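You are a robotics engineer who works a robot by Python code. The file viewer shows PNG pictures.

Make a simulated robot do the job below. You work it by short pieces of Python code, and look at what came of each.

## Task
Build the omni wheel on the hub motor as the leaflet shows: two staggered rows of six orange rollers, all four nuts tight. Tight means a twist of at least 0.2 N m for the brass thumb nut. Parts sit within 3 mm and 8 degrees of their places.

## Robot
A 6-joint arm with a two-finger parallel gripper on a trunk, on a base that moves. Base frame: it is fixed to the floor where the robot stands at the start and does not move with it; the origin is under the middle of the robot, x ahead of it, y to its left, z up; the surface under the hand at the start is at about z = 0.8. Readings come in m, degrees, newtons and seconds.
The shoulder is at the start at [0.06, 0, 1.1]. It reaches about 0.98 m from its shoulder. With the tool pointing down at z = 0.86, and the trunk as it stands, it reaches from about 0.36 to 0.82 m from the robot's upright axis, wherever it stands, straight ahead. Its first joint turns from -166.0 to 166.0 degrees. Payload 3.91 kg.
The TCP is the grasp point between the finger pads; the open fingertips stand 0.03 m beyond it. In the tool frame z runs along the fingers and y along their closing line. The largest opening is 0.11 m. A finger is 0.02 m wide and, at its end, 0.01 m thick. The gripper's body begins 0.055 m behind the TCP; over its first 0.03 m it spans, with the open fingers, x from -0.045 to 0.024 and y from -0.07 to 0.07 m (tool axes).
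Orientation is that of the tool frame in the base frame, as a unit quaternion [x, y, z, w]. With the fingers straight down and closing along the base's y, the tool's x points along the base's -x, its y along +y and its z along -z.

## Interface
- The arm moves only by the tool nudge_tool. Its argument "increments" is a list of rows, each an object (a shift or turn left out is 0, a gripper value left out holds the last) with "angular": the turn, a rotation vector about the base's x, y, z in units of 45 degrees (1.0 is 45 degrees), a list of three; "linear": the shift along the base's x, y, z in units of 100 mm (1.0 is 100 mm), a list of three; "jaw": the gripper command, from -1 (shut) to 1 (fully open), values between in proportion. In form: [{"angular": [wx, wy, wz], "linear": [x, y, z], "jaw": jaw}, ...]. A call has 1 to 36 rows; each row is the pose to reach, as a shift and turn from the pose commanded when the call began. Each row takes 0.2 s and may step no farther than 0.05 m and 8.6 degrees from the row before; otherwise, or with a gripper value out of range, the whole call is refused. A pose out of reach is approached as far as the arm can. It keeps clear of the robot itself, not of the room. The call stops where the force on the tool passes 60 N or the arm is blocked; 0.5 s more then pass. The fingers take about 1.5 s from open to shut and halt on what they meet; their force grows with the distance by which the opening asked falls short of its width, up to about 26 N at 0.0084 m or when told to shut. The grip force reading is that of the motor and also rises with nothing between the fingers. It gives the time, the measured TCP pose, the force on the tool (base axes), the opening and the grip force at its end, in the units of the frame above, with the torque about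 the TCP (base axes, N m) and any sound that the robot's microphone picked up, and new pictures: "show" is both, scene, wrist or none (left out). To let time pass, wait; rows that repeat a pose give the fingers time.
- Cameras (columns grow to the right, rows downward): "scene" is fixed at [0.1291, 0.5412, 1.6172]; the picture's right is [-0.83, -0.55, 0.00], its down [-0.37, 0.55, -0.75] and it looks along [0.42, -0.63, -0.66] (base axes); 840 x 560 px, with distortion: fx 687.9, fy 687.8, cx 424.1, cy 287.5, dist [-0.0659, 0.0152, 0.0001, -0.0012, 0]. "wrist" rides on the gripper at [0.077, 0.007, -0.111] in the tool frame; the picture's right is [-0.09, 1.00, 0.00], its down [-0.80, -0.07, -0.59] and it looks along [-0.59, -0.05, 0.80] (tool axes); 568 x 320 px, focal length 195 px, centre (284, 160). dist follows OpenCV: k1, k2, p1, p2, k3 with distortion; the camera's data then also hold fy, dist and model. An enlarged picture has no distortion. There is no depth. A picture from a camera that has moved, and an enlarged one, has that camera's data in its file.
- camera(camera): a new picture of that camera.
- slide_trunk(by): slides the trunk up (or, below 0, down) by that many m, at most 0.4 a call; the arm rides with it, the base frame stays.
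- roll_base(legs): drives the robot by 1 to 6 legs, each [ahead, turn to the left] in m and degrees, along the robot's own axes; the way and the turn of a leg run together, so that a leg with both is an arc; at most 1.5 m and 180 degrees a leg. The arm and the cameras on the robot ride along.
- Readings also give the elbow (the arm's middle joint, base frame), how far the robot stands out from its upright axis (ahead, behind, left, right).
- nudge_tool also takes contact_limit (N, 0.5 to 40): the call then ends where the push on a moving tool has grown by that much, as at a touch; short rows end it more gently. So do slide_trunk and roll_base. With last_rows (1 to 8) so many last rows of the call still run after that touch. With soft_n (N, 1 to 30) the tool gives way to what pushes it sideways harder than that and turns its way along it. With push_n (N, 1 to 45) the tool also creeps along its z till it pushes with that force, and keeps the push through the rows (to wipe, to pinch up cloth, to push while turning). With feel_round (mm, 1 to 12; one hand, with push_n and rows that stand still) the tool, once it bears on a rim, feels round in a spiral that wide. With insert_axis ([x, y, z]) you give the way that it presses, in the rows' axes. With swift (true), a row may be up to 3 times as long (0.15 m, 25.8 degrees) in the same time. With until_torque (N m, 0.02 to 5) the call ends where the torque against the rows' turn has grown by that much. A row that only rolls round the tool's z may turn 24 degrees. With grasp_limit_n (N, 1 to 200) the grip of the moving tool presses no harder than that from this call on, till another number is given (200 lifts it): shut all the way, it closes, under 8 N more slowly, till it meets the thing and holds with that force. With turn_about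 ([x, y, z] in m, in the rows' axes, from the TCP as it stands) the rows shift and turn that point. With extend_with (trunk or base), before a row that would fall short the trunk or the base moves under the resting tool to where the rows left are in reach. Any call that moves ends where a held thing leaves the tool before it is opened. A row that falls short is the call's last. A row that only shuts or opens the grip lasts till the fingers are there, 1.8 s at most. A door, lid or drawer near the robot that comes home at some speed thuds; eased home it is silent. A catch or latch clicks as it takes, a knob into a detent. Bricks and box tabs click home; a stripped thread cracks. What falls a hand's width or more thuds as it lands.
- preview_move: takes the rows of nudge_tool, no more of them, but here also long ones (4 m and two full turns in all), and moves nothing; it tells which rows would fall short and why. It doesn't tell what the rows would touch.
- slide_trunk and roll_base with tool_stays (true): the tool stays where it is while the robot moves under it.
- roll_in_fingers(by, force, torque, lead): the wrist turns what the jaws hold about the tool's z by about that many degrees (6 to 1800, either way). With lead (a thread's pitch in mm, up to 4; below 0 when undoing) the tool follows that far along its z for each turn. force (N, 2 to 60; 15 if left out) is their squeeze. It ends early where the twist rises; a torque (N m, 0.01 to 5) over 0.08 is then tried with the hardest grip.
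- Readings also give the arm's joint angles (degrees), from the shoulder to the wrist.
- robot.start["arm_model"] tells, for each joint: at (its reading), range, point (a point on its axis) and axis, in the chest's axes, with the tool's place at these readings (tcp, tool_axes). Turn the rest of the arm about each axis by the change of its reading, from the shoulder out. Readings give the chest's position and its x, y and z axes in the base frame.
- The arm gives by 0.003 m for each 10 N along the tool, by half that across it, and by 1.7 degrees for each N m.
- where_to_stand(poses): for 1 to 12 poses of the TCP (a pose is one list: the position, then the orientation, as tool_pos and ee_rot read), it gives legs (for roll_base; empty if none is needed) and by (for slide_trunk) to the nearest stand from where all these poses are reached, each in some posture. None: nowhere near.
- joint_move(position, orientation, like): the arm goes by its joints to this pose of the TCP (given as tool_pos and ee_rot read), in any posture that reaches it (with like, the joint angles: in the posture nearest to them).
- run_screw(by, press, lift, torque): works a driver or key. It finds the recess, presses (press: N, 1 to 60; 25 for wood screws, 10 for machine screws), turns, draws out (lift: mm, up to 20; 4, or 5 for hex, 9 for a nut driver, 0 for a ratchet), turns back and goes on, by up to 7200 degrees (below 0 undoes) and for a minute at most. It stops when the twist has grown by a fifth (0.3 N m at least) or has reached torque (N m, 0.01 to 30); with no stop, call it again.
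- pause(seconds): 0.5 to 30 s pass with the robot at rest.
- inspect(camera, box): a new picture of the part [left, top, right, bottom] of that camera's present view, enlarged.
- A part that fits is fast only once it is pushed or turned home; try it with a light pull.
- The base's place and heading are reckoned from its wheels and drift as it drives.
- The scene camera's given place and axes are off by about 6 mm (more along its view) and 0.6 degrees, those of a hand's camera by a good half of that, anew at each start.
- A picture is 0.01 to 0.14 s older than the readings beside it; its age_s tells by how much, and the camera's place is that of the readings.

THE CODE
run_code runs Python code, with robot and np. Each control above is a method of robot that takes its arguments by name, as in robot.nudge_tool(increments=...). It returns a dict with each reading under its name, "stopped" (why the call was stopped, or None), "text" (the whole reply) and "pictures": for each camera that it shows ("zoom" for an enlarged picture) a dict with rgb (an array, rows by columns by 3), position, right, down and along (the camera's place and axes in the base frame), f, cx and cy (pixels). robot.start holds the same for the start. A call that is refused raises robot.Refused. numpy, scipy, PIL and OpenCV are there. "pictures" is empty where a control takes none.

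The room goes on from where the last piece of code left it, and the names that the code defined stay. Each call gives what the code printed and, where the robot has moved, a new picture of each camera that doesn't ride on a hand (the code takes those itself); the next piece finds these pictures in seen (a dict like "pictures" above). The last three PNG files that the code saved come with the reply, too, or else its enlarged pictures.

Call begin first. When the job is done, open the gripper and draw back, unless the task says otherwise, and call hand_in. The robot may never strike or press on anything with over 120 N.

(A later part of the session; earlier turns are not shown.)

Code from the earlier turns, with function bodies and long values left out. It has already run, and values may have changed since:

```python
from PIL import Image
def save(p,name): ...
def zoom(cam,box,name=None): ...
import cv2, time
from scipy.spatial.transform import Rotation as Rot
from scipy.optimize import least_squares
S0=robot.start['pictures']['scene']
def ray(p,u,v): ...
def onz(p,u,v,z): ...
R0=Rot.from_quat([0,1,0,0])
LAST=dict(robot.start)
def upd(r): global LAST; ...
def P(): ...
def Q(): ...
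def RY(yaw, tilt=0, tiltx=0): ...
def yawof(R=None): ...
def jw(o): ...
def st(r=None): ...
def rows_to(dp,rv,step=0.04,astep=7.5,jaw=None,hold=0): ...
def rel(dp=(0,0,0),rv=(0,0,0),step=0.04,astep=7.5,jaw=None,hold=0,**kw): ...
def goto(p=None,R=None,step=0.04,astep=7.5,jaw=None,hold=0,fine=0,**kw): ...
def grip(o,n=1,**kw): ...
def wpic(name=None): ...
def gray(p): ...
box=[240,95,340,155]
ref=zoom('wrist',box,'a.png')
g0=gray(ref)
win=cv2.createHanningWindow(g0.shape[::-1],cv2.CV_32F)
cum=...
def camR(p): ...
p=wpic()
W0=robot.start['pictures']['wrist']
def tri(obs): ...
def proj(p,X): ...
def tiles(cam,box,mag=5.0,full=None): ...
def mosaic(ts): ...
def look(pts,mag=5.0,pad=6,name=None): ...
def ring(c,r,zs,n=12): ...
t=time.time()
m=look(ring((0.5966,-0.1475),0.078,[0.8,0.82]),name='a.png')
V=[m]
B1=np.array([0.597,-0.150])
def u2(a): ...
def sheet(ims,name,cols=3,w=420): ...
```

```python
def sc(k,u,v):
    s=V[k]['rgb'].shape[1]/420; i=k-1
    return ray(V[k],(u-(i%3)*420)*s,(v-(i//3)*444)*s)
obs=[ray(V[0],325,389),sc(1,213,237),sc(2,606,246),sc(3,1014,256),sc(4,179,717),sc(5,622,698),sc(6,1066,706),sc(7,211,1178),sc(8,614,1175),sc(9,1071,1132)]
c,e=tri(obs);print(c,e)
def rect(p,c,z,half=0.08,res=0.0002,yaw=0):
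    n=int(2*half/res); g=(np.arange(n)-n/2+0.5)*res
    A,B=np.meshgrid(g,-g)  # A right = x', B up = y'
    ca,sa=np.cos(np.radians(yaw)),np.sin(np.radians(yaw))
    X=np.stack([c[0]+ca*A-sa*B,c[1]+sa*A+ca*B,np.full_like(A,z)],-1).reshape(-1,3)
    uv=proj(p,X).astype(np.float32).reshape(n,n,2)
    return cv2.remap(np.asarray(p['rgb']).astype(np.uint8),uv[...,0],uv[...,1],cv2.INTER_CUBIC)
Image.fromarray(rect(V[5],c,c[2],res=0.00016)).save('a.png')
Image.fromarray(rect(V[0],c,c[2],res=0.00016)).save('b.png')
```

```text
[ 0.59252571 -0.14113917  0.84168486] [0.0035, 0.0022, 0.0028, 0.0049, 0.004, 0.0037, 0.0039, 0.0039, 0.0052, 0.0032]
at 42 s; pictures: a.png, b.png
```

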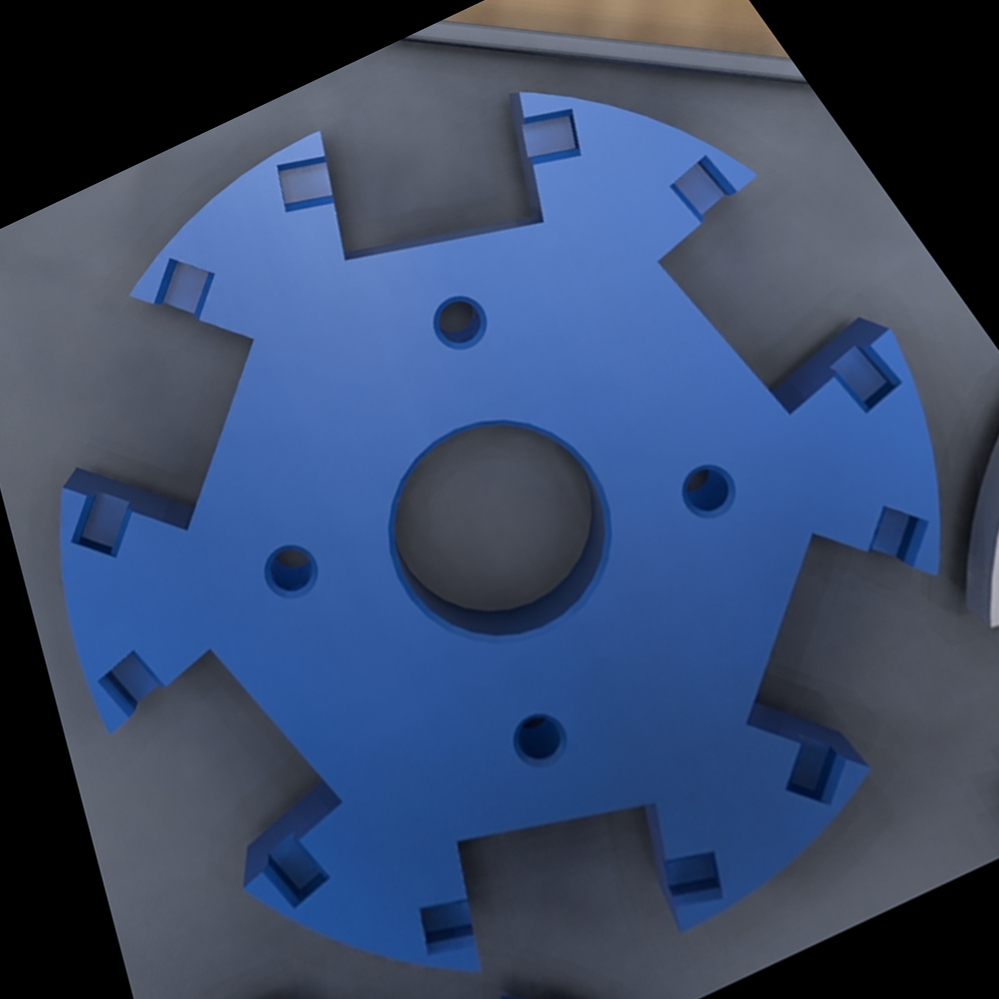

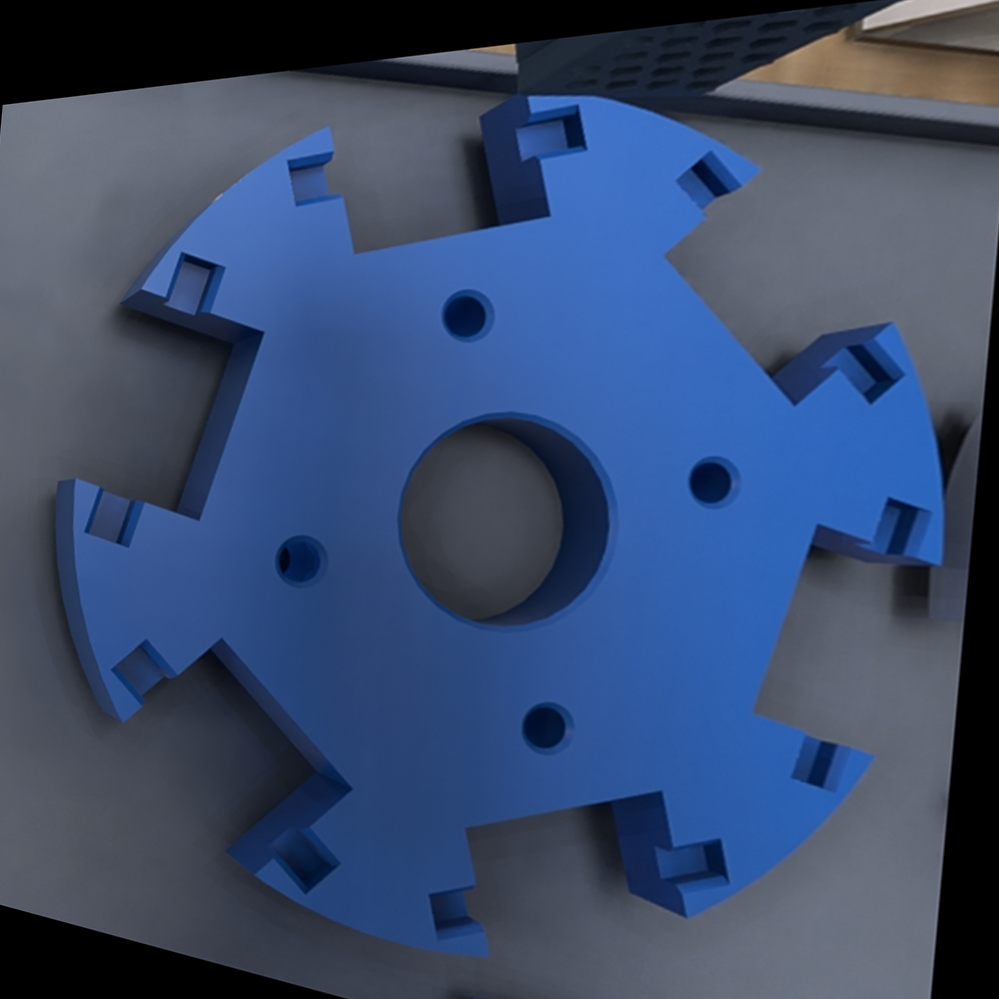

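```python
from scipy.ndimage import map_coordinates, gaussian_filter
def circ(c,r,n,z=0,a0=0,a1=2*np.pi,inward=False):
    a=a0+(np.arange(n)+0.5)/n*(a1-a0)
    return np.stack([c[0]+r*np.cos(a),c[1]+r*np.sin(a),np.full(n,z)],-1),np.stack([-np.sin(a),np.cos(a),0*a],-1)*(-1 if inward else 1)
def seg(a,b,n):
    a=np.array(a,float);b=np.array(b,float);t=(np.arange(n)+0.5)/n
    return a+np.outer(t,b-a),np.tile((b-a)/np.linalg.norm(b-a),(n,1))
def rz(a): return Rot.from_euler('z',a,degrees=True)
SH=dict(Ro=0.0707,pb=0.0473,pw=0.016,rh=0.034,hr=0.0043,cr=0.0177)
def plate_edges(s,blue=True,z=0):
    # pocket 0 on +x, holes on axes; material on the left of the tangent
    Ps=[];Ts=[]
    xe=np.sqrt(s['Ro']**2-s['pw']**2); ae=np.arcsin(s['pw']/s['Ro'])
    for k in range(6):
        R=rz(60*k); L=[circ((0,0),s['Ro'],14,z,ae+0.02,np.pi/3-ae-0.02),seg((s['pb'],-s['pw']+.001,z),(s['pb'],s['pw']-.001,z),14)]
        x1=s['pb']+0.008 if blue else xe-0.001
        L+=[seg((s['pb']+.001,s['pw'],z),(x1,s['pw'],z),5 if blue else 10),seg((x1,-s['pw'],z),(s['pb']+.001,-s['pw'],z),5 if blue else 10)]
        for p,t in L: Ps.append(R.apply(p));Ts.append(R.apply(t))
    for k in range(4):
        p,t=circ(s['rh']*u2(90*k),s['hr'],12,z,inward=True);Ps.append(p);Ts.append(t)
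    p,t=circ((0,0),s['cr'],30,z,inward=True);Ps.append(p);Ts.append(t)
    return np.vstack(Ps),np.vstack(Ts)
def pc(m,Xc): return np.stack([m['cx']+m['f']*Xc[:,0]/Xc[:,2],m['cy']+m['f']*Xc[:,1]/Xc[:,2]],-1)
def smooth(m):
    if '_s' not in m: m['_s']=gaussian_filter(np.asarray(m['rgb']).astype(np.float32),(0.7,0.7,0))
    return m['_s']
def find_edges(m,Xc,Tc,rng,thr=2.5,mode='near'):
    uv=pc(m,Xc); d=pc(m,Xc+Tc*1e-4)-uv; d/=np.linalg.norm(d,axis=1)[:,None]+1e-12; n=np.stack([d[:,1],-d[:,0]],-1)
    s=np.arange(-rng-1,rng+1.01,0.25); im=smooth(m); H,W=im.shape[:2]
    prof=0
    for o in(-1.5,0,1.5):
        q=uv[:,None,:]+s[None,:,None]*n[:,None,:]+o*d[:,None,:]
        prof=prof+np.stack([map_coordinates(im[...,c],[q[...,1],q[...,0]],order=1,mode='nearest') for c in range(3)],-1)/3
    g=np.linalg.norm(prof[:,4:]-prof[:,:-4],axis=-1); ss=s[2:-2]
    pk=np.zeros_like(g,bool); pk[:,1:-1]=(g[:,1:-1]>=g[:,:-2])&(g[:,1:-1]>g[:,2:])&(g[:,1:-1]>thr)
    score=np.where(pk,np.sqrt(g)*np.exp(-0.5*(ss/(0.6*rng))**2),0)
    i=score.argmax(1); ok=score.max(1)>0; i=np.clip(i,1,len(ss)-2); k=np.arange(len(i))
    a,b,c=g[k,i-1],g[k,i],g[k,i+1]; off=ss[i]+0.25*np.clip(0.5*(a-c)/(a-2*b+c-1e-9),-1,1)
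    ok&=(uv[:,0]>rng+2)&(uv[:,0]<W-rng-3)&(uv[:,1]>rng+2)&(uv[:,1]<H-rng-3)
    return uv+off[:,None]*n,n,ok
def draw(m,Xc,name=None,img=None,col=(255,255,0),k=1):
    im=cv2.resize(np.asarray(m['rgb']).astype(np.uint8),None,fx=k,fy=k,interpolation=cv2.INTER_CUBIC) if img is None else img
    for u,v in (pc(m,Xc)+0.5)*k-0.5:
        if abs(u)<1e4 and abs(v)<1e4: cv2.circle(im,(int(round(u*16)),int(round(v*16))),14,col,-1,cv2.LINE_AA,4)
    if name: Image.fromarray(im).save(name)
    return im
def fit6(m,X,T,R,t,rngs=(8,5,3,2)):
    for rng in rngs:
        q,n,ok=find_edges(m,R.apply(X)+t,R.apply(T),rng)
        def f(x): return ((pc(m,(Rot.from_rotvec(x[:3])*R).apply(X[ok])+t+x[3:])-q[ok])*n[ok]).sum(1)
        s=least_squares(f,np.zeros(6),loss='cauchy',f_scale=max(0.4,rng/6),x_scale=[.01]*3+[.001]*3)
        R=Rot.from_rotvec(s.x[:3])*R;t=t+s.x[3:]
    return R,t,(q,n,ok),np.median(abs(s.fun))
X,T=plate_edges(SH); poses=[]
for m,(o,d) in zip(V,obs):
    cc=o+d*(c[2]-o[2])/d[2]; Rc=camR(m)
    R,t,e,med=fit6(m,X,T,Rc.inv()*rz(100.8),Rc.inv().apply(cc-m['position']))
    poses.append([R,t,e]); print(round(med,2),e[2].sum(),(Rc*R).as_euler('xyz',degrees=True).round(2),(Rc.apply(t)+m['position']).round(4))
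keys=['pb','pw','rh','hr','cr']
for it in range(3):
    def f(x):
        s=dict(SH);s.update(zip(keys,x));X,_=plate_edges(s)
        return np.concatenate([((pc(m,R.apply(X[ok])+t)-q[ok])*n[ok]).sum(1) for m,(R,t,(q,n,ok)) in zip(V,poses)])
    s=least_squares(f,[SH[k] for k in keys],loss='cauchy',f_scale=0.4,x_scale=1e-3);SH.update(zip(keys,s.x));X,T=plate_edges(SH)
    for m,pp in zip(V,poses):
        R,t,e,med=fit6(m,X,T,pp[0],pp[1],(3,2));pp[:]=[R,t,e]
    print(SH,np.median(abs(s.fun)))
draw(V[3],poses[3][0].apply(X)+poses[3][1],'a.png')
```

```text
0.46 302 [3.0000e-02 1.8000e-01 1.0075e+02] [ 0.5953 -0.1448  0.839 ]
0.46 145 [-0.52  1.94 99.63] [ 0.5916 -0.1425  0.8377]
0.48 301 [  0.22   0.25 101.19] [ 0.59   -0.1436  0.8388]
0.51 290 [-9.0000e-02 -2.2000e-01  1.0094e+02] [ 0.5871 -0.1398  0.8377]
0.46 284 [  0.16  -0.21 101.05] [ 0.5903 -0.1377  0.8397]
0.49 306 [-8.0000e-02  6.3000e-01  1.0072e+02] [ 0.5927 -0.1465  0.8409]
0.47 292 [-1.0000e-02  1.3000e-01  1.0083e+02] [ 0.5974 -0.1424  0.8381]
0.45 291 [ -0.6   -0.46 100.77] [ 0.5964 -0.1374  0.8389]
0.48 292 [  0.18  -0.6  100.9 ] [ 0.5934 -0.1345  0.8391]
0.47 143 [ -1.35   2.01 100.17] [ 0.5904 -0.1426  0.8402]
{'Ro': 0.0707, 'pb': np.float64(0.04736249360402572), 'pw': np.float64(0.01619891932847331), 'rh': np.float64(0.03408501868195225), 'hr': np.float64(0.004251461230514376), 'cr': np.float64(0.01785491778823283)} 0.31841169689579196
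{'Ro': 0.0707, 'pb': np.float64(0.04744058919498566), 'pw': np.float64(0.01624468339015923), 'rh': np.float64(0.034133417064755395), 'hr': np.float64(0.00426369159918357), 'cr': np.float64(0.01788801948591619)} 0.15462846959196092
{'Ro': 0.0707, 'pb': np.float64(0.04748075802191824), 'pw': np.float64(0.016258365245208427), 'rh': np.float64(0.034160862694693615), 'hr': np.float64(0.0042693117018913025), 'cr': np.float64(0.017904018414066913)} 0.11822518670929788
at 42 s; pictures: a.png
```

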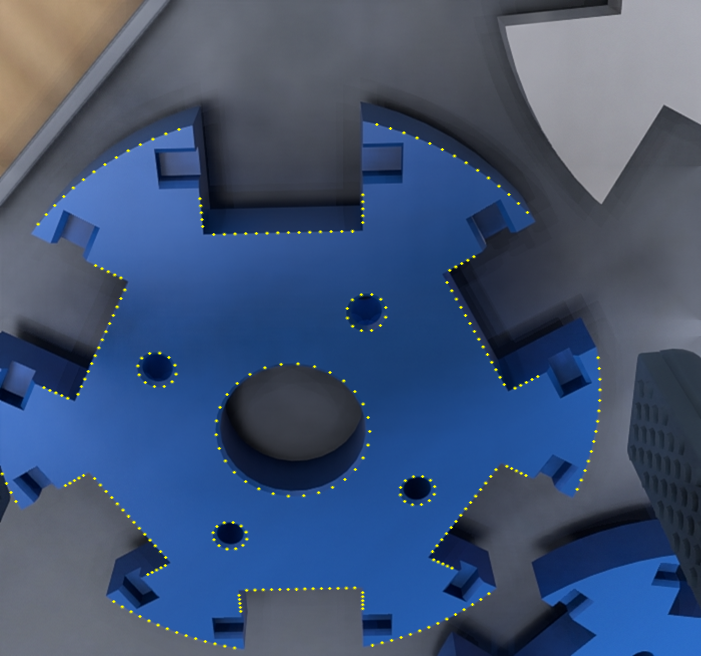

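```python
for it in range(6):
    for k,(m,pp) in enumerate(zip(V,poses)):
        if it==0:
            Rc=camR(m); o,d=obs[k]; cc=o+d*(0.839-o[2])/d[2]
            best=None
            for dx in(-.002,0,.002):
              for dy in(-.002,0,.002):
                R,t,e,med=fit6(m,X,T,Rc.inv()*rz(100.8),Rc.inv().apply(cc+[dx,dy,0]-m['position']),(12,8,5,3,2))
                if best is None or e[2].sum()>best[2][2].sum(): best=[R,t,e]
            pp[:]=best
        R,t,e,med=fit6(m,X,T,pp[0],pp[1],(3,2));pp[:]=[R,t,e]
    s=least_squares(f,[SH[k] for k in keys],loss='cauchy',f_scale=0.4,x_scale=1e-3);SH.update(zip(keys,s.x));X,T=plate_edges(SH)
print(SH,np.median(abs(s.fun)),[p[2][2].sum() for p in poses])
# nominal mount averaged
CRn=Rot.concatenate([m['tR'].inv()*camR(m) for m in V]).mean(); CTn=np.mean([m['tR'].inv().apply(m['position']-m['tp']) for m in V],0)
print(CRn.as_matrix().round(4),CTn)
def toolpose(m):
    # mean of the two noisy readings (tool reading and camera data)
    R2=camR(m)*CRn.inv(); R=Rot.concatenate([R2,m['tR']]).mean([2,1]); p2=m['position']-R2.apply(CTn)
    return R,(p2+m['tp'])/2
def he(x):
    CR=Rot.from_rotvec(x[:3])*CRn;CT=CTn+x[3:6];res=[]
    for m,(R,t,e) in zip(V,poses):
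        TR,tp=toolpose(m)
        Rw=TR*CR*R; tw=tp+TR.apply(CT+CR.apply(t*x[6]))
        res+=list((tw-x[7:10])/0.0006)+list((Rw*rz(x[10]).inv()).as_rotvec()/np.radians(0.1))
    return np.array(res)
s=least_squares(he,[0]*6+[1,.593,-.141,.839,100.8],x_scale=[.01]*3+[.001]*3+[.01,.001,.001,.001,1])
print(s.x.round(5),np.degrees(s.x[:3]));print(s.fun.reshape(-1,6).round(1)); print(np.sqrt(np.diag(np.linalg.inv(s.jac.T@s.jac))).round(5))
```

```text
{'Ro': 0.0707, 'pb': np.float64(0.04751332890343845), 'pw': np.float64(0.016272386354764072), 'rh': np.float64(0.03418348969110244), 'hr': np.float64(0.004274352801306386), 'cr': np.float64(0.017916066720291415)} 0.09201801915599542 [np.int64(304), np.int64(298), np.int64(302), np.int64(286), np.int64(285), np.int64(306), np.int64(292), np.int64(292), np.int64(291), np.int64(279)]
[[-8.780e-02 -8.008e-01 -5.925e-01]
 [ 9.961e-01 -7.030e-02 -5.260e-02]
 [ 4.000e-04 -5.948e-01  8.039e-01]] [ 0.07748335  0.0071293  -0.11169913]
[-3.0800000e-03  9.7000000e-04 -8.3000000e-03  1.0790000e-02
  2.5500000e-03  7.0560000e-02  1.0642800e+00  5.9281000e-01
 -1.4043000e-01  7.5330000e-01  1.0139096e+02] [-0.17632456  0.05581928 -0.47555748]
[[-0.6  0.6  0.1  0.4 -0.2 -0.2]
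 [ 0.5 -0.5 -0.6  0.4  0.2  0.5]
 [ 0.7 -0.6  0.6 -0.2 -0.2  0.5]
 [-0.1  0.5  0.5  0.4  0.1 -0.2]
 [ 0.2  0.3  0.   0.1  0.2  0.1]
 [-0.1  0.1 -0.1  0.6 -0.1 -0.6]
 [ 0.2 -2.   0.3 -0.4 -0.3 -1. ]
 [-0.3  0.2 -0.9  0.6 -0.6 -0.1]
 [-0.6  0.6  0.9 -0.2  0.6  0.1]
 [ 0.1  0.7 -0.8 -0.1  0.2  0.8]]
[5.50000e-04 5.50000e-04 1.85500e-02 8.70000e-04 2.35000e-03 6.23700e-02
 6.85000e-03 3.10000e-04 2.40000e-04 6.25000e-02 1.06346e+00]
at 42 s; pictures: none, as the robot has not moved
```

```python
CMD=[P(),Q()]
def rel(dp=(0,0,0),rv=(0,0,0),step=0.04,astep=7.5,jaw=None,hold=0,**kw):
    dp=np.array(dp,float);rv=np.radians(np.array(rv,float))
    rows=rows_to(dp,rv,step,astep,jaw,hold)
    assert len(rows)<=36,len(rows)
    r=upd(robot.nudge_tool(increments=rows,**kw))
    if r['stopped'] or any(k in kw for k in('push_n','soft_n','feel_round')):
        CMD[:]=[P(),Q()]
    else:
        CMD[:]=[CMD[0]+dp,Rot.from_rotvec(rv)*CMD[1]]
        e=P()-CMD[0]; a=(Q()*CMD[1].inv()).as_rotvec()
        if np.linalg.norm(e)>0.005 or np.linalg.norm(a)>0.025: print('!! off aim',e.round(4),np.degrees(a).round(2))
        ERR.append(np.r_[e,np.degrees(a)])
    return r
ERR=[]
def goto(p=None,R=None,step=0.04,astep=7.5,jaw=None,hold=1,**kw):
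    p=CMD[0] if p is None else np.array(p,float); R=CMD[1] if R is None else R
    r=rel(p-CMD[0],np.degrees((R*CMD[1].inv()).as_rotvec()),step,astep,jaw,hold,**kw)
    if r['stopped']: print('STOPPED',r['stopped'])
    return r
PC=np.array([0.593,-0.1405,0.824])
rel((0,0,0.06))
for yaw,ty,tx,dist,lat in [(0,25,0,0.13,0.03),(0,-25,0,0.14,0.03),(0,0,25,0.15,0.04),(0,0,-25,0.15,0.04),(-90,25,0,0.13,0.03),(-90,-25,0,0.15,0.03),(-90,0,25,0.15,0.04),(-30,30,0,0.26,-0.1),(-30,0,0,0.26,0.0)]:
    R=RY(yaw,ty,tx); p=PC-R.apply([-lat,0,dist])
    print(p.round(3),end=' ')
    r=goto(p,R,hold=2); st()
    if r['stopped']: break
    V.append(look(ring(PC,0.082,[0.81,0.826])))
print(np.round(ERR,4))
sheet(V[10:],'a.png')
```

```text
[ 0.621 -0.14   0.954] t 44.6 p [0.6201, -0.1404, 0.9548] yaw 0.16 z [-0.4273 -0.0043 -0.9041] F [-0.2, 0.0, -0.6] M [0.01, 0.03, 0.01] op 0.11 gf 0.1 stop None
[ 0.507 -0.14   0.938] !! off aim [ 0.0054 -0.0016  0.0003] [-0.36  2.4   0.04]
t 46.5 p [0.512, -0.1421, 0.9385] yaw 0.04 z [ 0.3843 -0.0055 -0.9232] F [-0.2, -0.1, 0.1] M [-0.03, 0.03, -0.01] op 0.11 gf 0.0 stop None
[ 0.553 -0.077  0.96 ] !! off aim [-0.038  -0.0623 -0.0193] [ 23.44 -21.03   4.31]
t 47.2 p [0.515, -0.1394, 0.9406] yaw -0.57 z [ 0.3634 -0.0227 -0.9314] F [0.3, -0.6, 1.2] M [0.0, 0.05, -0.01] op 0.11 gf 0.1 stop None
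[ 0.553 -0.204  0.96 ] !! off aim [-0.0383 -0.0607 -0.0198] [ 23.42 -17.06 -13.18]
t 49.3 p [0.5147, -0.2646, 0.9401] yaw -0.46 z [ 0.3649  0.6987 -0.6153] F [0.1, 0.0, -0.5] M [0.0, -0.02, 0.03] op 0.11 gf 0.1 stop None
[ 0.593 -0.168  0.954] !! off aim [-0.0391 -0.0608 -0.0187] [-21.38 -19.21 -14.18]
t 52.2 p [0.5539, -0.2291, 0.9358] yaw -100.75 z [ 0.3725  0.024  -0.9277] F [0.3, -0.4, -0.2] M [0.0, -0.03, 0.03] op 0.11 gf 0.0 stop None
[ 0.593 -0.05   0.947] !! off aim [-0.0402 -0.1511 -0.0136] [ 16.06 -23.7   -2.13]
t 53.2 p [0.5528, -0.201, 0.9337] yaw -95.76 z [ 0.373  -0.1693 -0.9122] F [-0.3, 0.4, -0.6] M [0.02, 0.04, 0.01] op 0.11 gf 0.1 stop None
[ 0.656 -0.1    0.96 ] !! off aim [-0.0391 -0.1507 -0.0121] [  9.72 -20.58 -17.85]
t 54.9 p [0.6173, -0.2512, 0.9478] yaw -104.67 z [-0.0405  0.2364 -0.9708] F [-0.3, 0.0, 0.2] M [0.03, 0.0, 0.01] op 0.11 gf 0.0 stop None
[ 0.781 -0.249  0.999] !! off aim [-0.1062 -0.0729 -0.0335] [ -0.93   3.37 -48.42]
t 56.6 p [0.6744, -0.3217, 0.9657] yaw -78.40 z [-0.1506  0.4977 -0.8542] F [-0.2, -0.2, -0.1] M [0.02, 0.0, -0.02] op 0.11 gf 0.1 stop None
[ 0.593 -0.14   1.084] !! off aim [-0.1051 -0.0751 -0.0344] [ 20.62  -8.83 -43.06]
t 59.0 p [0.4879, -0.2156, 1.0496] yaw -75.44 z [ 0.2636  0.2639 -0.9278] F [-0.3, -0.7, -0.5] M [-0.02, 0.03, 0.01] op 0.11 gf 0.0 stop None
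[[-1.00000e-04 -1.00000e-03  9.00000e-04  0.00000e+00  2.00000e-04
   1.12900e-01]
 [-7.00000e-04  1.00000e-04  3.00000e-04 -1.98900e-01  2.93700e-01
   1.61400e-01]
 [ 5.40000e-03 -1.60000e-03  3.00000e-04 -3.60300e-01  2.40260e+00
   3.75000e-02]
 [-3.80000e-02 -6.23000e-02 -1.93000e-02  2.34419e+01 -2.10334e+01
   4.30640e+00]
 [-3.83000e-02 -6.07000e-02 -1.98000e-02  2.34171e+01 -1.70582e+01
  -1.31768e+01]
 [-3.91000e-02 -6.08000e-02 -1.87000e-02 -2.13764e+01 -1.92145e+01
  -1.41778e+01]
 [-4.02000e-02 -1.51100e-01 -1.36000e-02  1.60638e+01 -2.37040e+01
  -2.12570e+00]
 [-3.91000e-02 -1.50700e-01 -1.21000e-02  9.72020e+00 -2.05834e+01
  -1.78450e+01]
 [-1.06200e-01 -7.29000e-02 -3.35000e-02 -9.29700e-01  3.37430e+00
  -4.84206e+01]
 [-1.05100e-01 -7.51000e-02 -3.44000e-02  2.06238e+01 -8.82780e+00
  -4.30571e+01]]
at 59 s; pictures: scene, a.png
```

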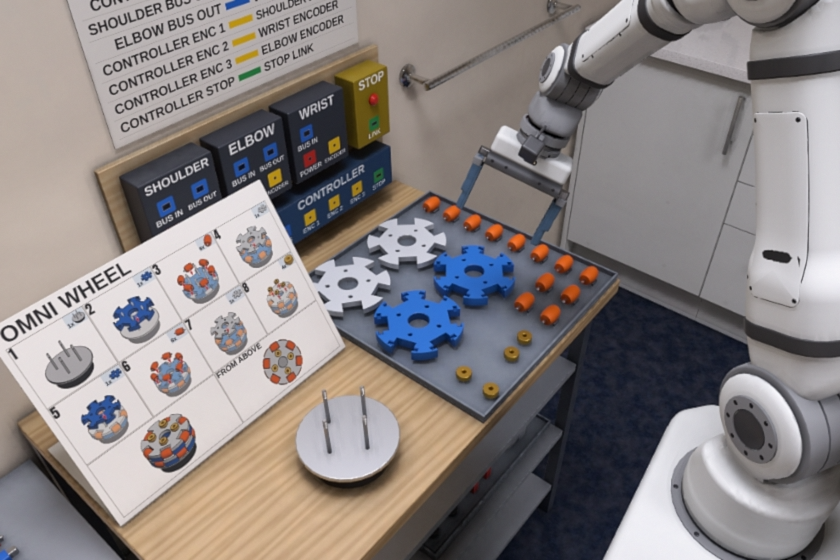

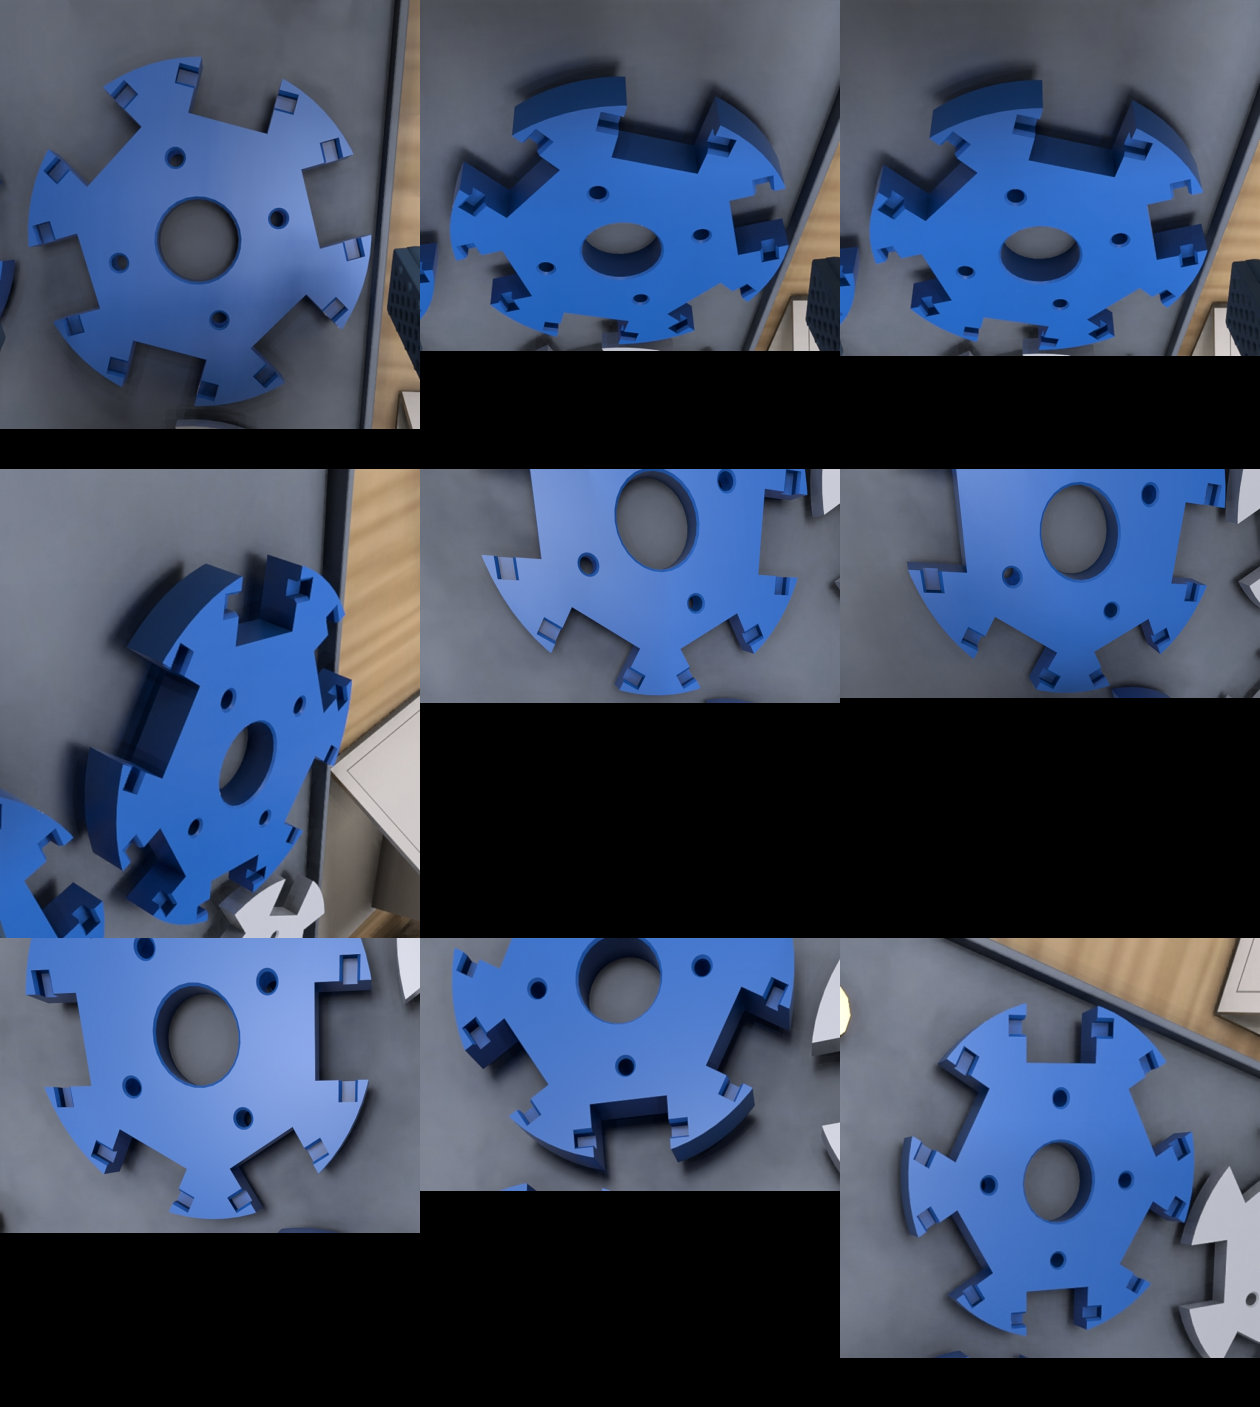

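```python
print(LAST['text'])
class OffAim(Exception): pass
def rel(dp=(0,0,0),rv=(0,0,0),step=0.04,astep=7.5,jaw=None,hold=0,**kw):
    dp=np.array(dp,float);rv=np.radians(np.array(rv,float))
    rows=rows_to(dp,rv,step,astep,jaw,hold)
    assert len(rows)<=36,len(rows)
    r=upd(robot.nudge_tool(increments=rows,**kw))
    if r['stopped'] or any(k in kw for k in('push_n','soft_n','feel_round')):
        CMD[:]=[P(),Q()]
        if r['stopped'] and not any(k in kw for k in('contact_limit','push_n','until_torque')): raise OffAim(r['text'])
    else:
        CMD[:]=[CMD[0]+dp,Rot.from_rotvec(rv)*CMD[1]]
        e=P()-CMD[0]; a=(Q()*CMD[1].inv()).as_rotvec()
        if np.linalg.norm(e)>0.007 or np.linalg.norm(a)>0.035:
            CMD[:]=[P(),Q()]; raise OffAim('off aim %s %s\n'%(e.round(4),np.degrees(a).round(2))+r['text'])
        ERR.append(np.r_[e,np.degrees(a)])
    return r
CMD[:]=[P(),Q()];ERR=[]
goto([0.55,-0.2,1.02],RY(-45)); st()
for k in SH: SH[k]=float(SH[k])*0.075/0.0707 if k!='Ro' else SH[k]
SH['Ro']=0.075; X,T=plate_edges(SH); print(SH)
poses=[]
CR=Rot.from_rotvec([-.003,.001,0])*CRn; CT=CTn+[.001,.004,0]
for m in V:
    TR,tp=toolpose(m); Rc=TR*CR; o=tp+TR.apply(CT); best=None
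    for dx in(-.003,0,.003):
        for dy in(-.003,0,.003):
            R,t,e,med=fit6(m,X,T,Rc.inv()*rz(100.9),Rc.inv().apply(PC+[dx,dy,0]-o),(12,8,5,3,2))
            if best is None or e[2].sum()>best[2][2].sum(): best=[R,t,e,med]
    poses.append(best[:3]); print(best[2][2].sum(),round(best[3],2),(Rc*best[0]).as_euler('xyz',degrees=True).round(2),(Rc.apply(best[1])+o).round(4))
def he2(x): return np.r_[he(x),x[:3]/0.006,x[3:6]/0.004]
s=least_squares(he2,[0]*6+[1,.593,-.141,.824,100.8],x_scale=[.01]*3+[.001]*3+[.01,.001,.001,.001,1],loss='soft_l1')
print(s.x.round(5),np.degrees(s.x[:3]));print(s.fun.reshape(-1,6).round(1)); print(np.sqrt(np.diag(np.linalg.inv(s.jac.T@s.jac))).round(5))
```

```text
time: 59.0
tool_pos: [0.4879, -0.2156, 1.0496]
ee_rot: [0.588, 0.786, 0.188, 0.027]
ft_force: [-0.3, -0.7, -0.5]
mean force: [-0.46, 0.27, -0.26]
moment: [-0.02, 0.03, 0.01]
opening: 0.11
grasp_force: 0.0
joint angles: [35.7, 18.7, 0.0, 114.2, 30.0, 47.6, 17.3]
elbow: [0.1939, -0.0966, 1.4648]
joints allow a turn about the tool's z of: [150.0, -190.0]
trunk travel left (down, up): [-0.525, 0.085]
robot x, y, heading: [0.0008, 0.0025, 0.1]
stands out: [0.559, 0.26, 0.263, 0.331]
chest position: [-0.0003, -0.0001, 1.0974]
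chest axes: [[1.0, 0.0, 0.0002], [0.0, 1.0, -0.0001], [-0.0002, 0.0001, 1.0]]
t 60.6 p [0.5514, -0.1988, 1.0227] yaw -44.67 z [-4.0e-04 -6.3e-03 -1.0e+00] F [0.1, -0.5, 0.3] M [0.02, -0.02, 0.01] op 0.11 gf 0.1 stop None
{'Ro': 0.075, 'pb': 0.05040310704042268, 'pw': 0.017262078877048167, 'rh': 0.03626254210512988, 'hr': 0.004534320510579617, 'cr': 0.01900572848687208}
126 0.74 [  0.73   3.89 102.4 ] [ 0.5979 -0.1398  0.824 ]
162 0.73 [ -2.67   4.95 101.84] [ 0.598  -0.1451  0.8235]
113 0.48 [  0.22  -3.13 100.63] [ 0.5968 -0.1427  0.8258]
136 0.34 [  4.64   4.61 101.44] [ 0.5888 -0.1438  0.8243]
116 0.72 [ -0.83   3.4  103.05] [ 0.5932 -0.1399  0.8261]
93 0.58 [-8.0000e-02  1.0300e+00  1.0072e+02] [ 0.5965 -0.1421  0.8258]
162 0.69 [ -2.55  -2.76 100.89] [ 0.5977 -0.1364  0.8242]
116 0.63 [  2.34  -3.74 102.91] [ 0.5904 -0.1385  0.8211]
150 0.78 [  4.18  -5.57 102.47] [ 0.5884 -0.1355  0.8236]
138 0.69 [ -3.93   0.11 100.44] [ 0.5983 -0.1368  0.824 ]
306 0.07 [-8.0000e-02 -5.0000e-02  1.0091e+02] [ 0.598  -0.1407  0.8217]
101 0.46 [ -0.9    0.38 100.29] [ 0.593  -0.1409  0.8208]
102 0.49 [-2.9   1.05 99.93] [ 0.5932 -0.143   0.8214]
103 0.6 [  2.92   1.98 102.82] [ 0.5911 -0.1451  0.8227]
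57 0.2 [ -4.54   3.49 100.61] [ 0.5957 -0.1444  0.8201]
63 0.54 [ -2.11   2.39 100.  ] [ 0.5914 -0.1492  0.8141]
222 0.11 [-1.0000e-02 -5.0000e-02  1.0101e+02] [ 0.5901 -0.1458  0.8236]
192 0.11 [3.0000e-02 2.0000e-02 1.0091e+02] [ 0.5933 -0.1434  0.8209]
304 0.08 [-1.0000e-01 -2.0000e-02  1.0092e+02] [ 0.5988 -0.1469  0.8224]
[-4.9500000e-03  1.8090000e-02  5.0200000e-03  1.6000000e-04
  3.4300000e-03  4.0000000e-03  9.9463000e-01  5.9318000e-01
 -1.4079000e-01  8.1909000e-01  1.0068022e+02] [-0.28352046  1.03665503  0.2876704 ]
[[  1.5   0.5   0.4 -38.3   9.3  14.5]
 [  3.1  -3.8  -0.5 -35.6 -29.6   9.9]
 [  5.    3.2   3.5  40.1   6.8  -3.2]
 [ -4.   -0.3   0.5 -47.9  29.1   2.7]
 [  6.7   3.7   3.8 -31.2 -24.8  20.7]
 [  1.4   3.9   5.1  -1.    1.3  -2.4]
 [  4.5   2.3   0.   25.7 -12.2  -1.5]
 [ -3.4  -3.1  -4.6  22.1  31.7  19.9]
 [ -2.6   5.   -0.8  38.4  46.   17. ]
 [  4.2   3.4  -0.6   3.7 -29.2  -5.2]
 [ -1.3  -0.9   0.1   0.4   9.1  -0.8]
 [ -3.8  -1.2  -6.7  -0.    0.3  -6.1]
 [ -3.6  -4.8  -5.6  -3.1 -20.6  -9.7]
 [ -8.4  -0.7  -0.2 -23.2  32.6  27. ]
 [  6.8  -0.5  -2.  -16.  -53.8   0.9]
 [ -0.4  -9.6 -13.4  -9.8 -27.5  -5.3]
 [ -3.3  -1.2   4.1   9.5  -2.8  -0.7]
 [ -0.8   4.7   4.4   9.1   2.7  -1.3]
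 [  7.3   0.2   1.7  10.5   1.1   2.7]
 [ -0.8   3.    0.8   0.    0.9   1. ]]
[0.00116 0.00146 0.00279 0.00077 0.0006  0.00154 0.00501 0.00051 0.00045
 0.00094 0.16713]
at 61 s; pictures: scene
```

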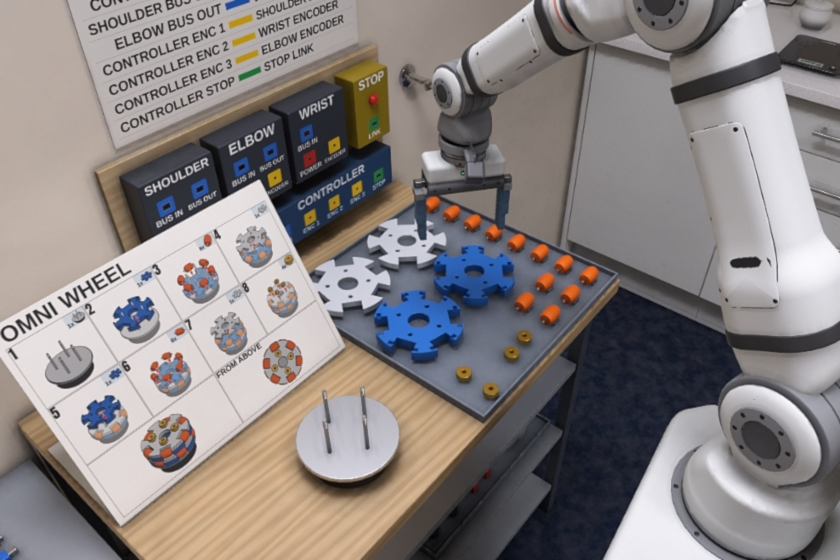

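```python
def grads(m,sig=1.5):
    key='_g%g'%sig
    if key not in m:
        im=np.asarray(m['rgb']).astype(np.float32)
        m[key]=(gaussian_filter(im,(sig,sig,0),order=(0,1,0)),gaussian_filter(im,(sig,sig,0),order=(1,0,0)))
    return m[key]
def escore(m,Xc,Tc,sig=1.5,sat=3.0):
    # Xc: (...,N,3)
    gx,gy=grads(m,sig);H,W=gx.shape[:2];sh=Xc.shape[:-1]
    Tc=np.broadcast_to(Tc,Xc.shape).reshape(-1,3);Xc=Xc.reshape(-1,3)
    uv=pc(m,Xc);d=pc(m,Xc+Tc*1e-4)-uv;d/=np.linalg.norm(d,axis=1)[:,None]+1e-12
    u=np.round(uv[:,0]).astype(int);v=np.round(uv[:,1]).astype(int);ok=(u>=0)&(u<W)&(v>=0)&(v<H);u=np.clip(u,0,W-1);v=np.clip(v,0,H-1)
    a,b=gx[v,u],gy[v,u]
    gn=np.linalg.norm(a*d[:,1:2]-b*d[:,0:1],axis=1);gt=np.linalg.norm(a*d[:,0:1]+b*d[:,1:2],axis=1)
    return (np.tanh(np.maximum(gn-1.5*gt,0)/sat)*ok).reshape(sh).mean(-1)
def coarse(m,X,T,Rc,o,c,yaw,span=0.008,stp=0.0006,yaws=(0,),dzs=(0,),sig=1.5):
    g=np.arange(-span,span+1e-9,stp);best=(-1,)
    Ri=Rc.inv()
    for dy in yaws:
        for dz in dzs:
            D=np.array([[a,b,dz] for a in g for b in g])+c
            R=Ri*rz(yaw+dy);s=escore(m,R.apply(X)[None]+Ri.apply(D-o)[:,None],R.apply(T),sig);i=s.argmax()
            if s[i]>best[0]: best=(s[i],D[i],yaw+dy)
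    return best
CR=CRn;CT=CTn+[.003,-.003,0];poses=[]
for m in V:
    TR,tp=toolpose(m); Rc=TR*CR; o=tp+TR.apply(CT)
    sco,cc,yw=coarse(m,X,T,Rc,o,PC,100.9,0.012,dzs=(-.003,0))
    R,t,e,med=fit6(m,X,T,Rc.inv()*rz(yw),Rc.inv().apply(cc-o),(6,4,3,2))
    poses.append([R,t,e]); print(round(sco,2),e[2].sum(),round(med,2),(Rc*R).as_euler('xyz',degrees=True).round(2),(Rc.apply(t)+o).round(4))
s=least_squares(he2,[0]*6+[1,.593,-.141,.824,100.8],x_scale=[.01]*3+[.001]*3+[.01,.001,.001,.001,1],loss='soft_l1')
print(s.x.round(5),np.degrees(s.x[:3]));print(s.fun.reshape(-1,6).round(1)); print(np.sqrt(np.diag(np.linalg.inv(s.jac.T@s.jac))).round(5))
```

```text
0.98 304 0.08 [-4.0000e-02  1.5000e-01  1.0089e+02] [ 0.6001 -0.1473  0.8248]
0.96 298 0.09 [1.3000e-01 1.0000e-01 1.0097e+02] [ 0.5932 -0.1514  0.8243]
0.97 303 0.08 [1.7000e-01 5.0000e-02 1.0097e+02] [ 0.5863 -0.1483  0.8252]
0.92 286 0.13 [  0.14  -0.16 100.9 ] [ 0.5823 -0.1401  0.825 ]
0.95 285 0.09 [ 7.0000e-02 -1.9000e-01  1.0093e+02] [ 0.5845 -0.1345  0.8249]
0.99 306 0.07 [1.2000e-01 5.0000e-02 1.0085e+02] [ 0.5901 -0.1506  0.8248]
0.95 292 0.12 [ -0.17   0.16 100.81] [ 0.6033 -0.1413  0.8249]
0.96 292 0.08 [-2.5000e-01 -7.0000e-02  1.0091e+02] [ 0.6    -0.1326  0.8243]
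0.95 291 0.09 [-6.0000e-02 -1.4000e-01  1.0092e+02] [ 0.5927 -0.1295  0.8253]
0.9 279 0.11 [-6.0000e-02  1.8000e-01  1.0099e+02] [ 0.6023 -0.144   0.8241]
0.99 306 0.08 [-1.0000e-01  1.1000e-01  1.0099e+02] [ 0.5965 -0.1484  0.8226]
0.79 303 0.11 [-8.0000e-02  1.2000e-01  1.0083e+02] [ 0.6019 -0.1483  0.8275]
0.59 306 0.1 [ -0.     0.21 100.84] [ 0.6028 -0.1488  0.8279]
0.98 304 0.13 [4.0000e-02 6.0000e-02 1.0083e+02] [ 0.6032 -0.1419  0.8232]
0.64 193 0.13 [  0.18   0.   100.91] [ 0.5874 -0.1458  0.822 ]
0.66 203 0.12 [ 1.8000e-01 -9.0000e-02  1.0081e+02] [ 0.587  -0.1479  0.8234]
0.73 222 0.11 [ 1.7000e-01 -7.0000e-02  1.0106e+02] [ 0.5831 -0.1423  0.8249]
0.63 192 0.11 [1.70e-01 7.00e-02 1.01e+02] [ 0.5853 -0.1436  0.8223]
1.0 304 0.08 [6.0000e-02 5.0000e-02 1.0093e+02] [ 0.5909 -0.1473  0.82  ]
[-2.9200000e-03  9.8000000e-04 -3.1000000e-04  9.2900000e-03
  3.6400000e-03 -5.5900000e-03  9.9193000e-01  5.9290000e-01
 -1.4059000e-01  8.3210000e-01  1.0093133e+02] [-0.16715233  0.05600372 -0.01780992]
[[-0.5  1.   0.1  0.3 -0.1 -0.2]
 [ 0.4 -0.5 -1.   0.3  0.3  0.5]
 [ 1.6 -0.3  0.6 -0.2 -0.1  0.5]
 [-0.1  0.8 -0.   0.5  0.1 -0.2]
 [ 0.6 -0.1  0.3  0.1  0.2  0.2]
 [ 0.2  0.   0.9  0.6 -0.  -0.6]
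 [-0.3 -1.4 -0.2 -0.5 -0.4 -1. ]
 [-0.5  0.5 -0.6  0.6 -0.7 -0. ]
 [-0.1  0.7  0.8 -0.1  0.5  0.1]
 [-0.2  1.5 -1.7 -0.2  0.1  0.8]
 [-0.1 -0.6  0.6  0.7 -0.7  0. ]
 [-1.3 -0.3 -1.1  0.5 -0.4 -0.2]
 [ 0.4 -1.  -0.3 -0.5  0.1 -0.2]
 [ 1.   0.5 -0.   0.8  0.1 -0. ]
 [-0.6 -0.4  0.1 -0.2 -0.   0. ]
 [-1.3 -0.6  0.1  0.8  0.3 -0.6]
 [-0.3  1.4  1.3  0.5  0.   1. ]
 [ 0.8 -0.1  0.2 -0.2  0.2 -0. ]
 [ 0.5 -0.4 -0.6  0.4 -1.   0. ]
 [-0.5  0.2 -0.1  2.3  0.9 -1.4]]
[0.00044 0.00045 0.00131 0.00038 0.00026 0.00103 0.00294 0.00018 0.00022
 0.00057 0.07548]
at 61 s; pictures: none, as the robot has not moved
```

```python
hx=s.x.copy()
# check the focal length / centre
def ff(x):
    res=[]
    for k,(m,(R,t,(q,n,ok))) in enumerate(zip(V,poses)):
        y=x[3+6*k:9+6*k]; Xc=(Rot.from_rotvec(y[:3])*R).apply(X[ok])+t+y[3:]
        uv=np.stack([m['cx']+x[1]+m['f']*x[0]*Xc[:,0]/Xc[:,2],m['cy']+x[2]+m['f']*x[0]*Xc[:,1]/Xc[:,2]],-1)
        res.append(((uv-q[ok])*n[ok]).sum(1))
    return np.concatenate(res)
s2=least_squares(ff,[1,0,0]+[0]*6*len(V),loss='cauchy',f_scale=0.3,x_scale=[.01,1,1]+([.01]*3+[.001]*3)*len(V),max_nfev=30); print(s2.x[:3])
CR=Rot.from_rotvec(hx[:3])*CRn; CT=CTn+hx[3:6]; k=0.036/SH['rh']; SH={a:float(b*k) for a,b in SH.items()}; print(SH,k,CT); X,T=plate_edges(SH)
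def t2c(Xt): return CR.inv().apply(np.atleast_2d(Xt)-CT)
def campose(m):
    TR,tp=toolpose(m); return TR*CR,tp+TR.apply(CT)
def wlook(box,mag=5.0,name=None):
    m=mosaic(tiles('wrist',box,mag)); m['tp']=P();m['tR']=Q();m['cmd']=(CMD[0].copy(),CMD[1]);m['op']=LAST['opening']
    if name: save(m,name)
    return m
WF=dict(f=194.66,cx=284.,cy=160.)
def look(pts,mag=5.0,pad=5,name=None,tool=False):
    pts=np.array(pts); Xt=pts if tool else Q().inv().apply(pts-P())
    uv=pc(WF,t2c(Xt))
    return wlook([uv[:,0].min()-pad,uv[:,1].min()-pad,uv[:,0].max()+pad,uv[:,1].max()+pad],mag,name)
def fingerpts(op):
    L=[]
    for sg in(-1,1):
        y0=sg*op/2;y1=y0+sg*0.01
        for a,b in [((.01,y0,.03),(-.01,y0,.03)),((.01,y0,.03),(.01,y1,.03)),((.01,y0,.03),(.01,y0,-.02)),((-.01,y0,.03),(-.01,y0,-.02)),((.01,y1,.03),(.01,y1,0.0))]:
            L.append(seg(a,b,12)[0])
    return np.vstack(L)
m=wlook([150,110,420,215],4); draw(m,t2c(fingerpts(0.11)),'a.png')
grip(0.03); st()
m=wlook([225,110,345,215],6); draw(m,t2c(fingerpts(LAST['opening'])),'b.png')
```

```text
[ 1.0006142  -0.71592243 -0.03991808]
{'Ro': 0.07445699731067791, 'pb': 0.050038186738114165, 'pw': 0.01713710080700114, 'rh': 0.036, 'hr': 0.004501491867493043, 'cr': 0.018868126331126788} 0.9927599641423721 [ 0.08677344  0.0107736  -0.11728529]
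t 62.0 p [0.5517, -0.1986, 1.0228] yaw -44.67 z [-4.0e-04 -6.3e-03 -1.0e+00] F [-0.3, 0.4, 1.0] M [0.01, 0.01, -0.02] op 0.0298 gf 0.2 stop None
at 62 s; pictures: scene, a.png, b.png
```

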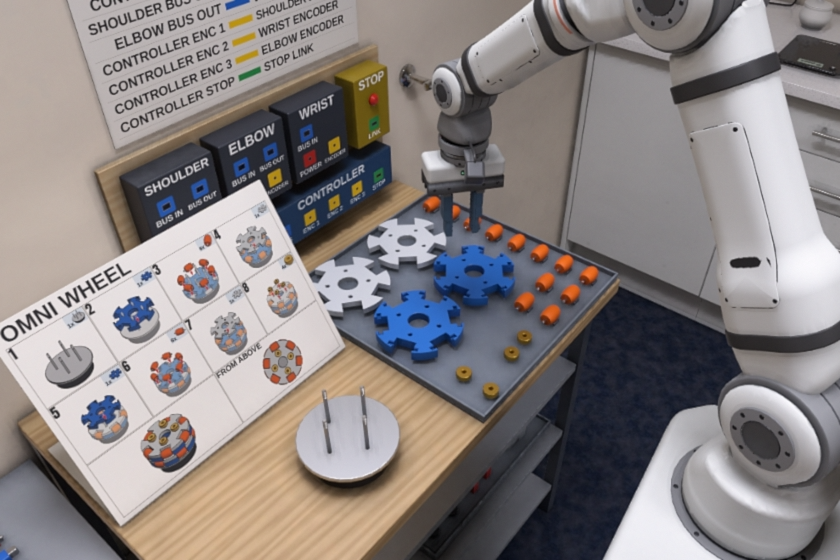

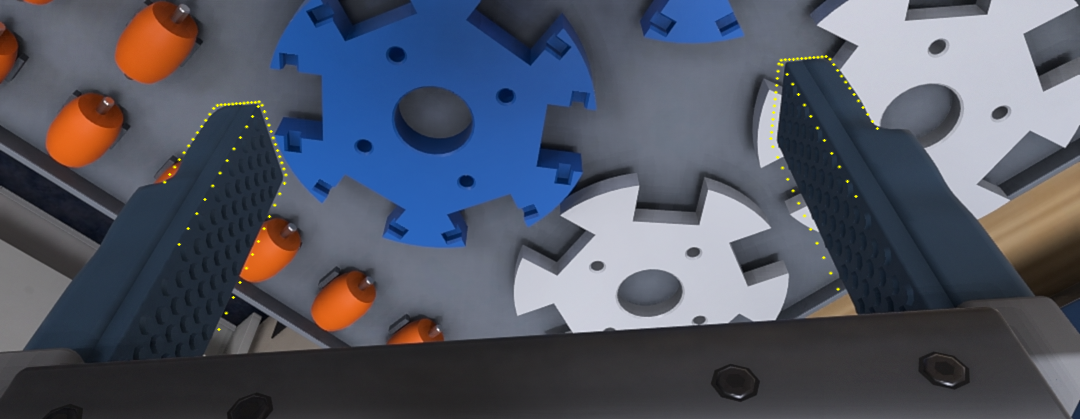

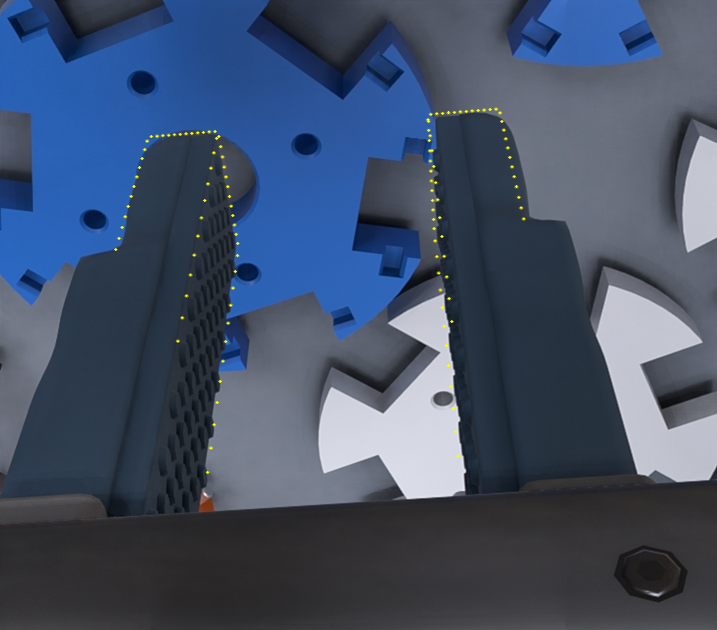

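```python
grip(0.11)
HUB=np.array([0.538,0.117,0.84]); VH=[]
goto([0.50,0.0,1.02],RY(-20))
for yaw,z,off in [(0,0.97,0.05),(-70,0.97,0.05),(70,0.97,0.05)]:
    c=HUB[:2]-off*u2(yaw)
    goto([c[0],c[1],z],RY(yaw),hold=2); st()
    VH.append(look(ring(HUB,0.082,[0.81,0.85]),name='abc'[len(VH)]+'.png'))
print(np.round(ERR,4))
```

```text
t 66.6 p [0.4891, 0.1182, 0.9699] yaw 0.23 z [ 0.002  0.    -1.   ] F [0.5, -1.3, -0.3] M [-0.01, 0.02, 0.01] op 0.1096 gf 0.1 stop None
t 69.0 p [0.522, 0.1645, 0.9713] yaw -70.05 z [-0.003  -0.0077 -1.    ] F [0.1, 0.0, 0.5] M [-0.01, 0.02, 0.01] op 0.1096 gf 0.1 stop None
t 73.3 p [0.5212, 0.0729, 0.9701] yaw 70.21 z [ 0.001   0.0056 -1.    ] F [-1.1, 0.2, -0.4] M [0.02, 0.03, -0.04] op 0.1096 gf 0.1 stop None
[[ 1.400e-03  1.200e-03  2.700e-03 -3.615e-01  2.570e-02  3.332e-01]
 [-1.600e-03  1.900e-03  4.000e-04 -1.527e-01 -2.059e-01 -1.687e-01]
 [ 1.100e-03  1.200e-03 -1.000e-04  0.000e+00 -1.146e-01  2.292e-01]
 [ 1.100e-03  5.000e-04  1.300e-03 -4.411e-01  1.690e-01 -4.970e-02]
 [ 3.000e-04  2.900e-03  1.000e-04  3.192e-01 -5.630e-02  2.094e-01]]
at 73 s; pictures: scene, a.png, b.png, c.png
```

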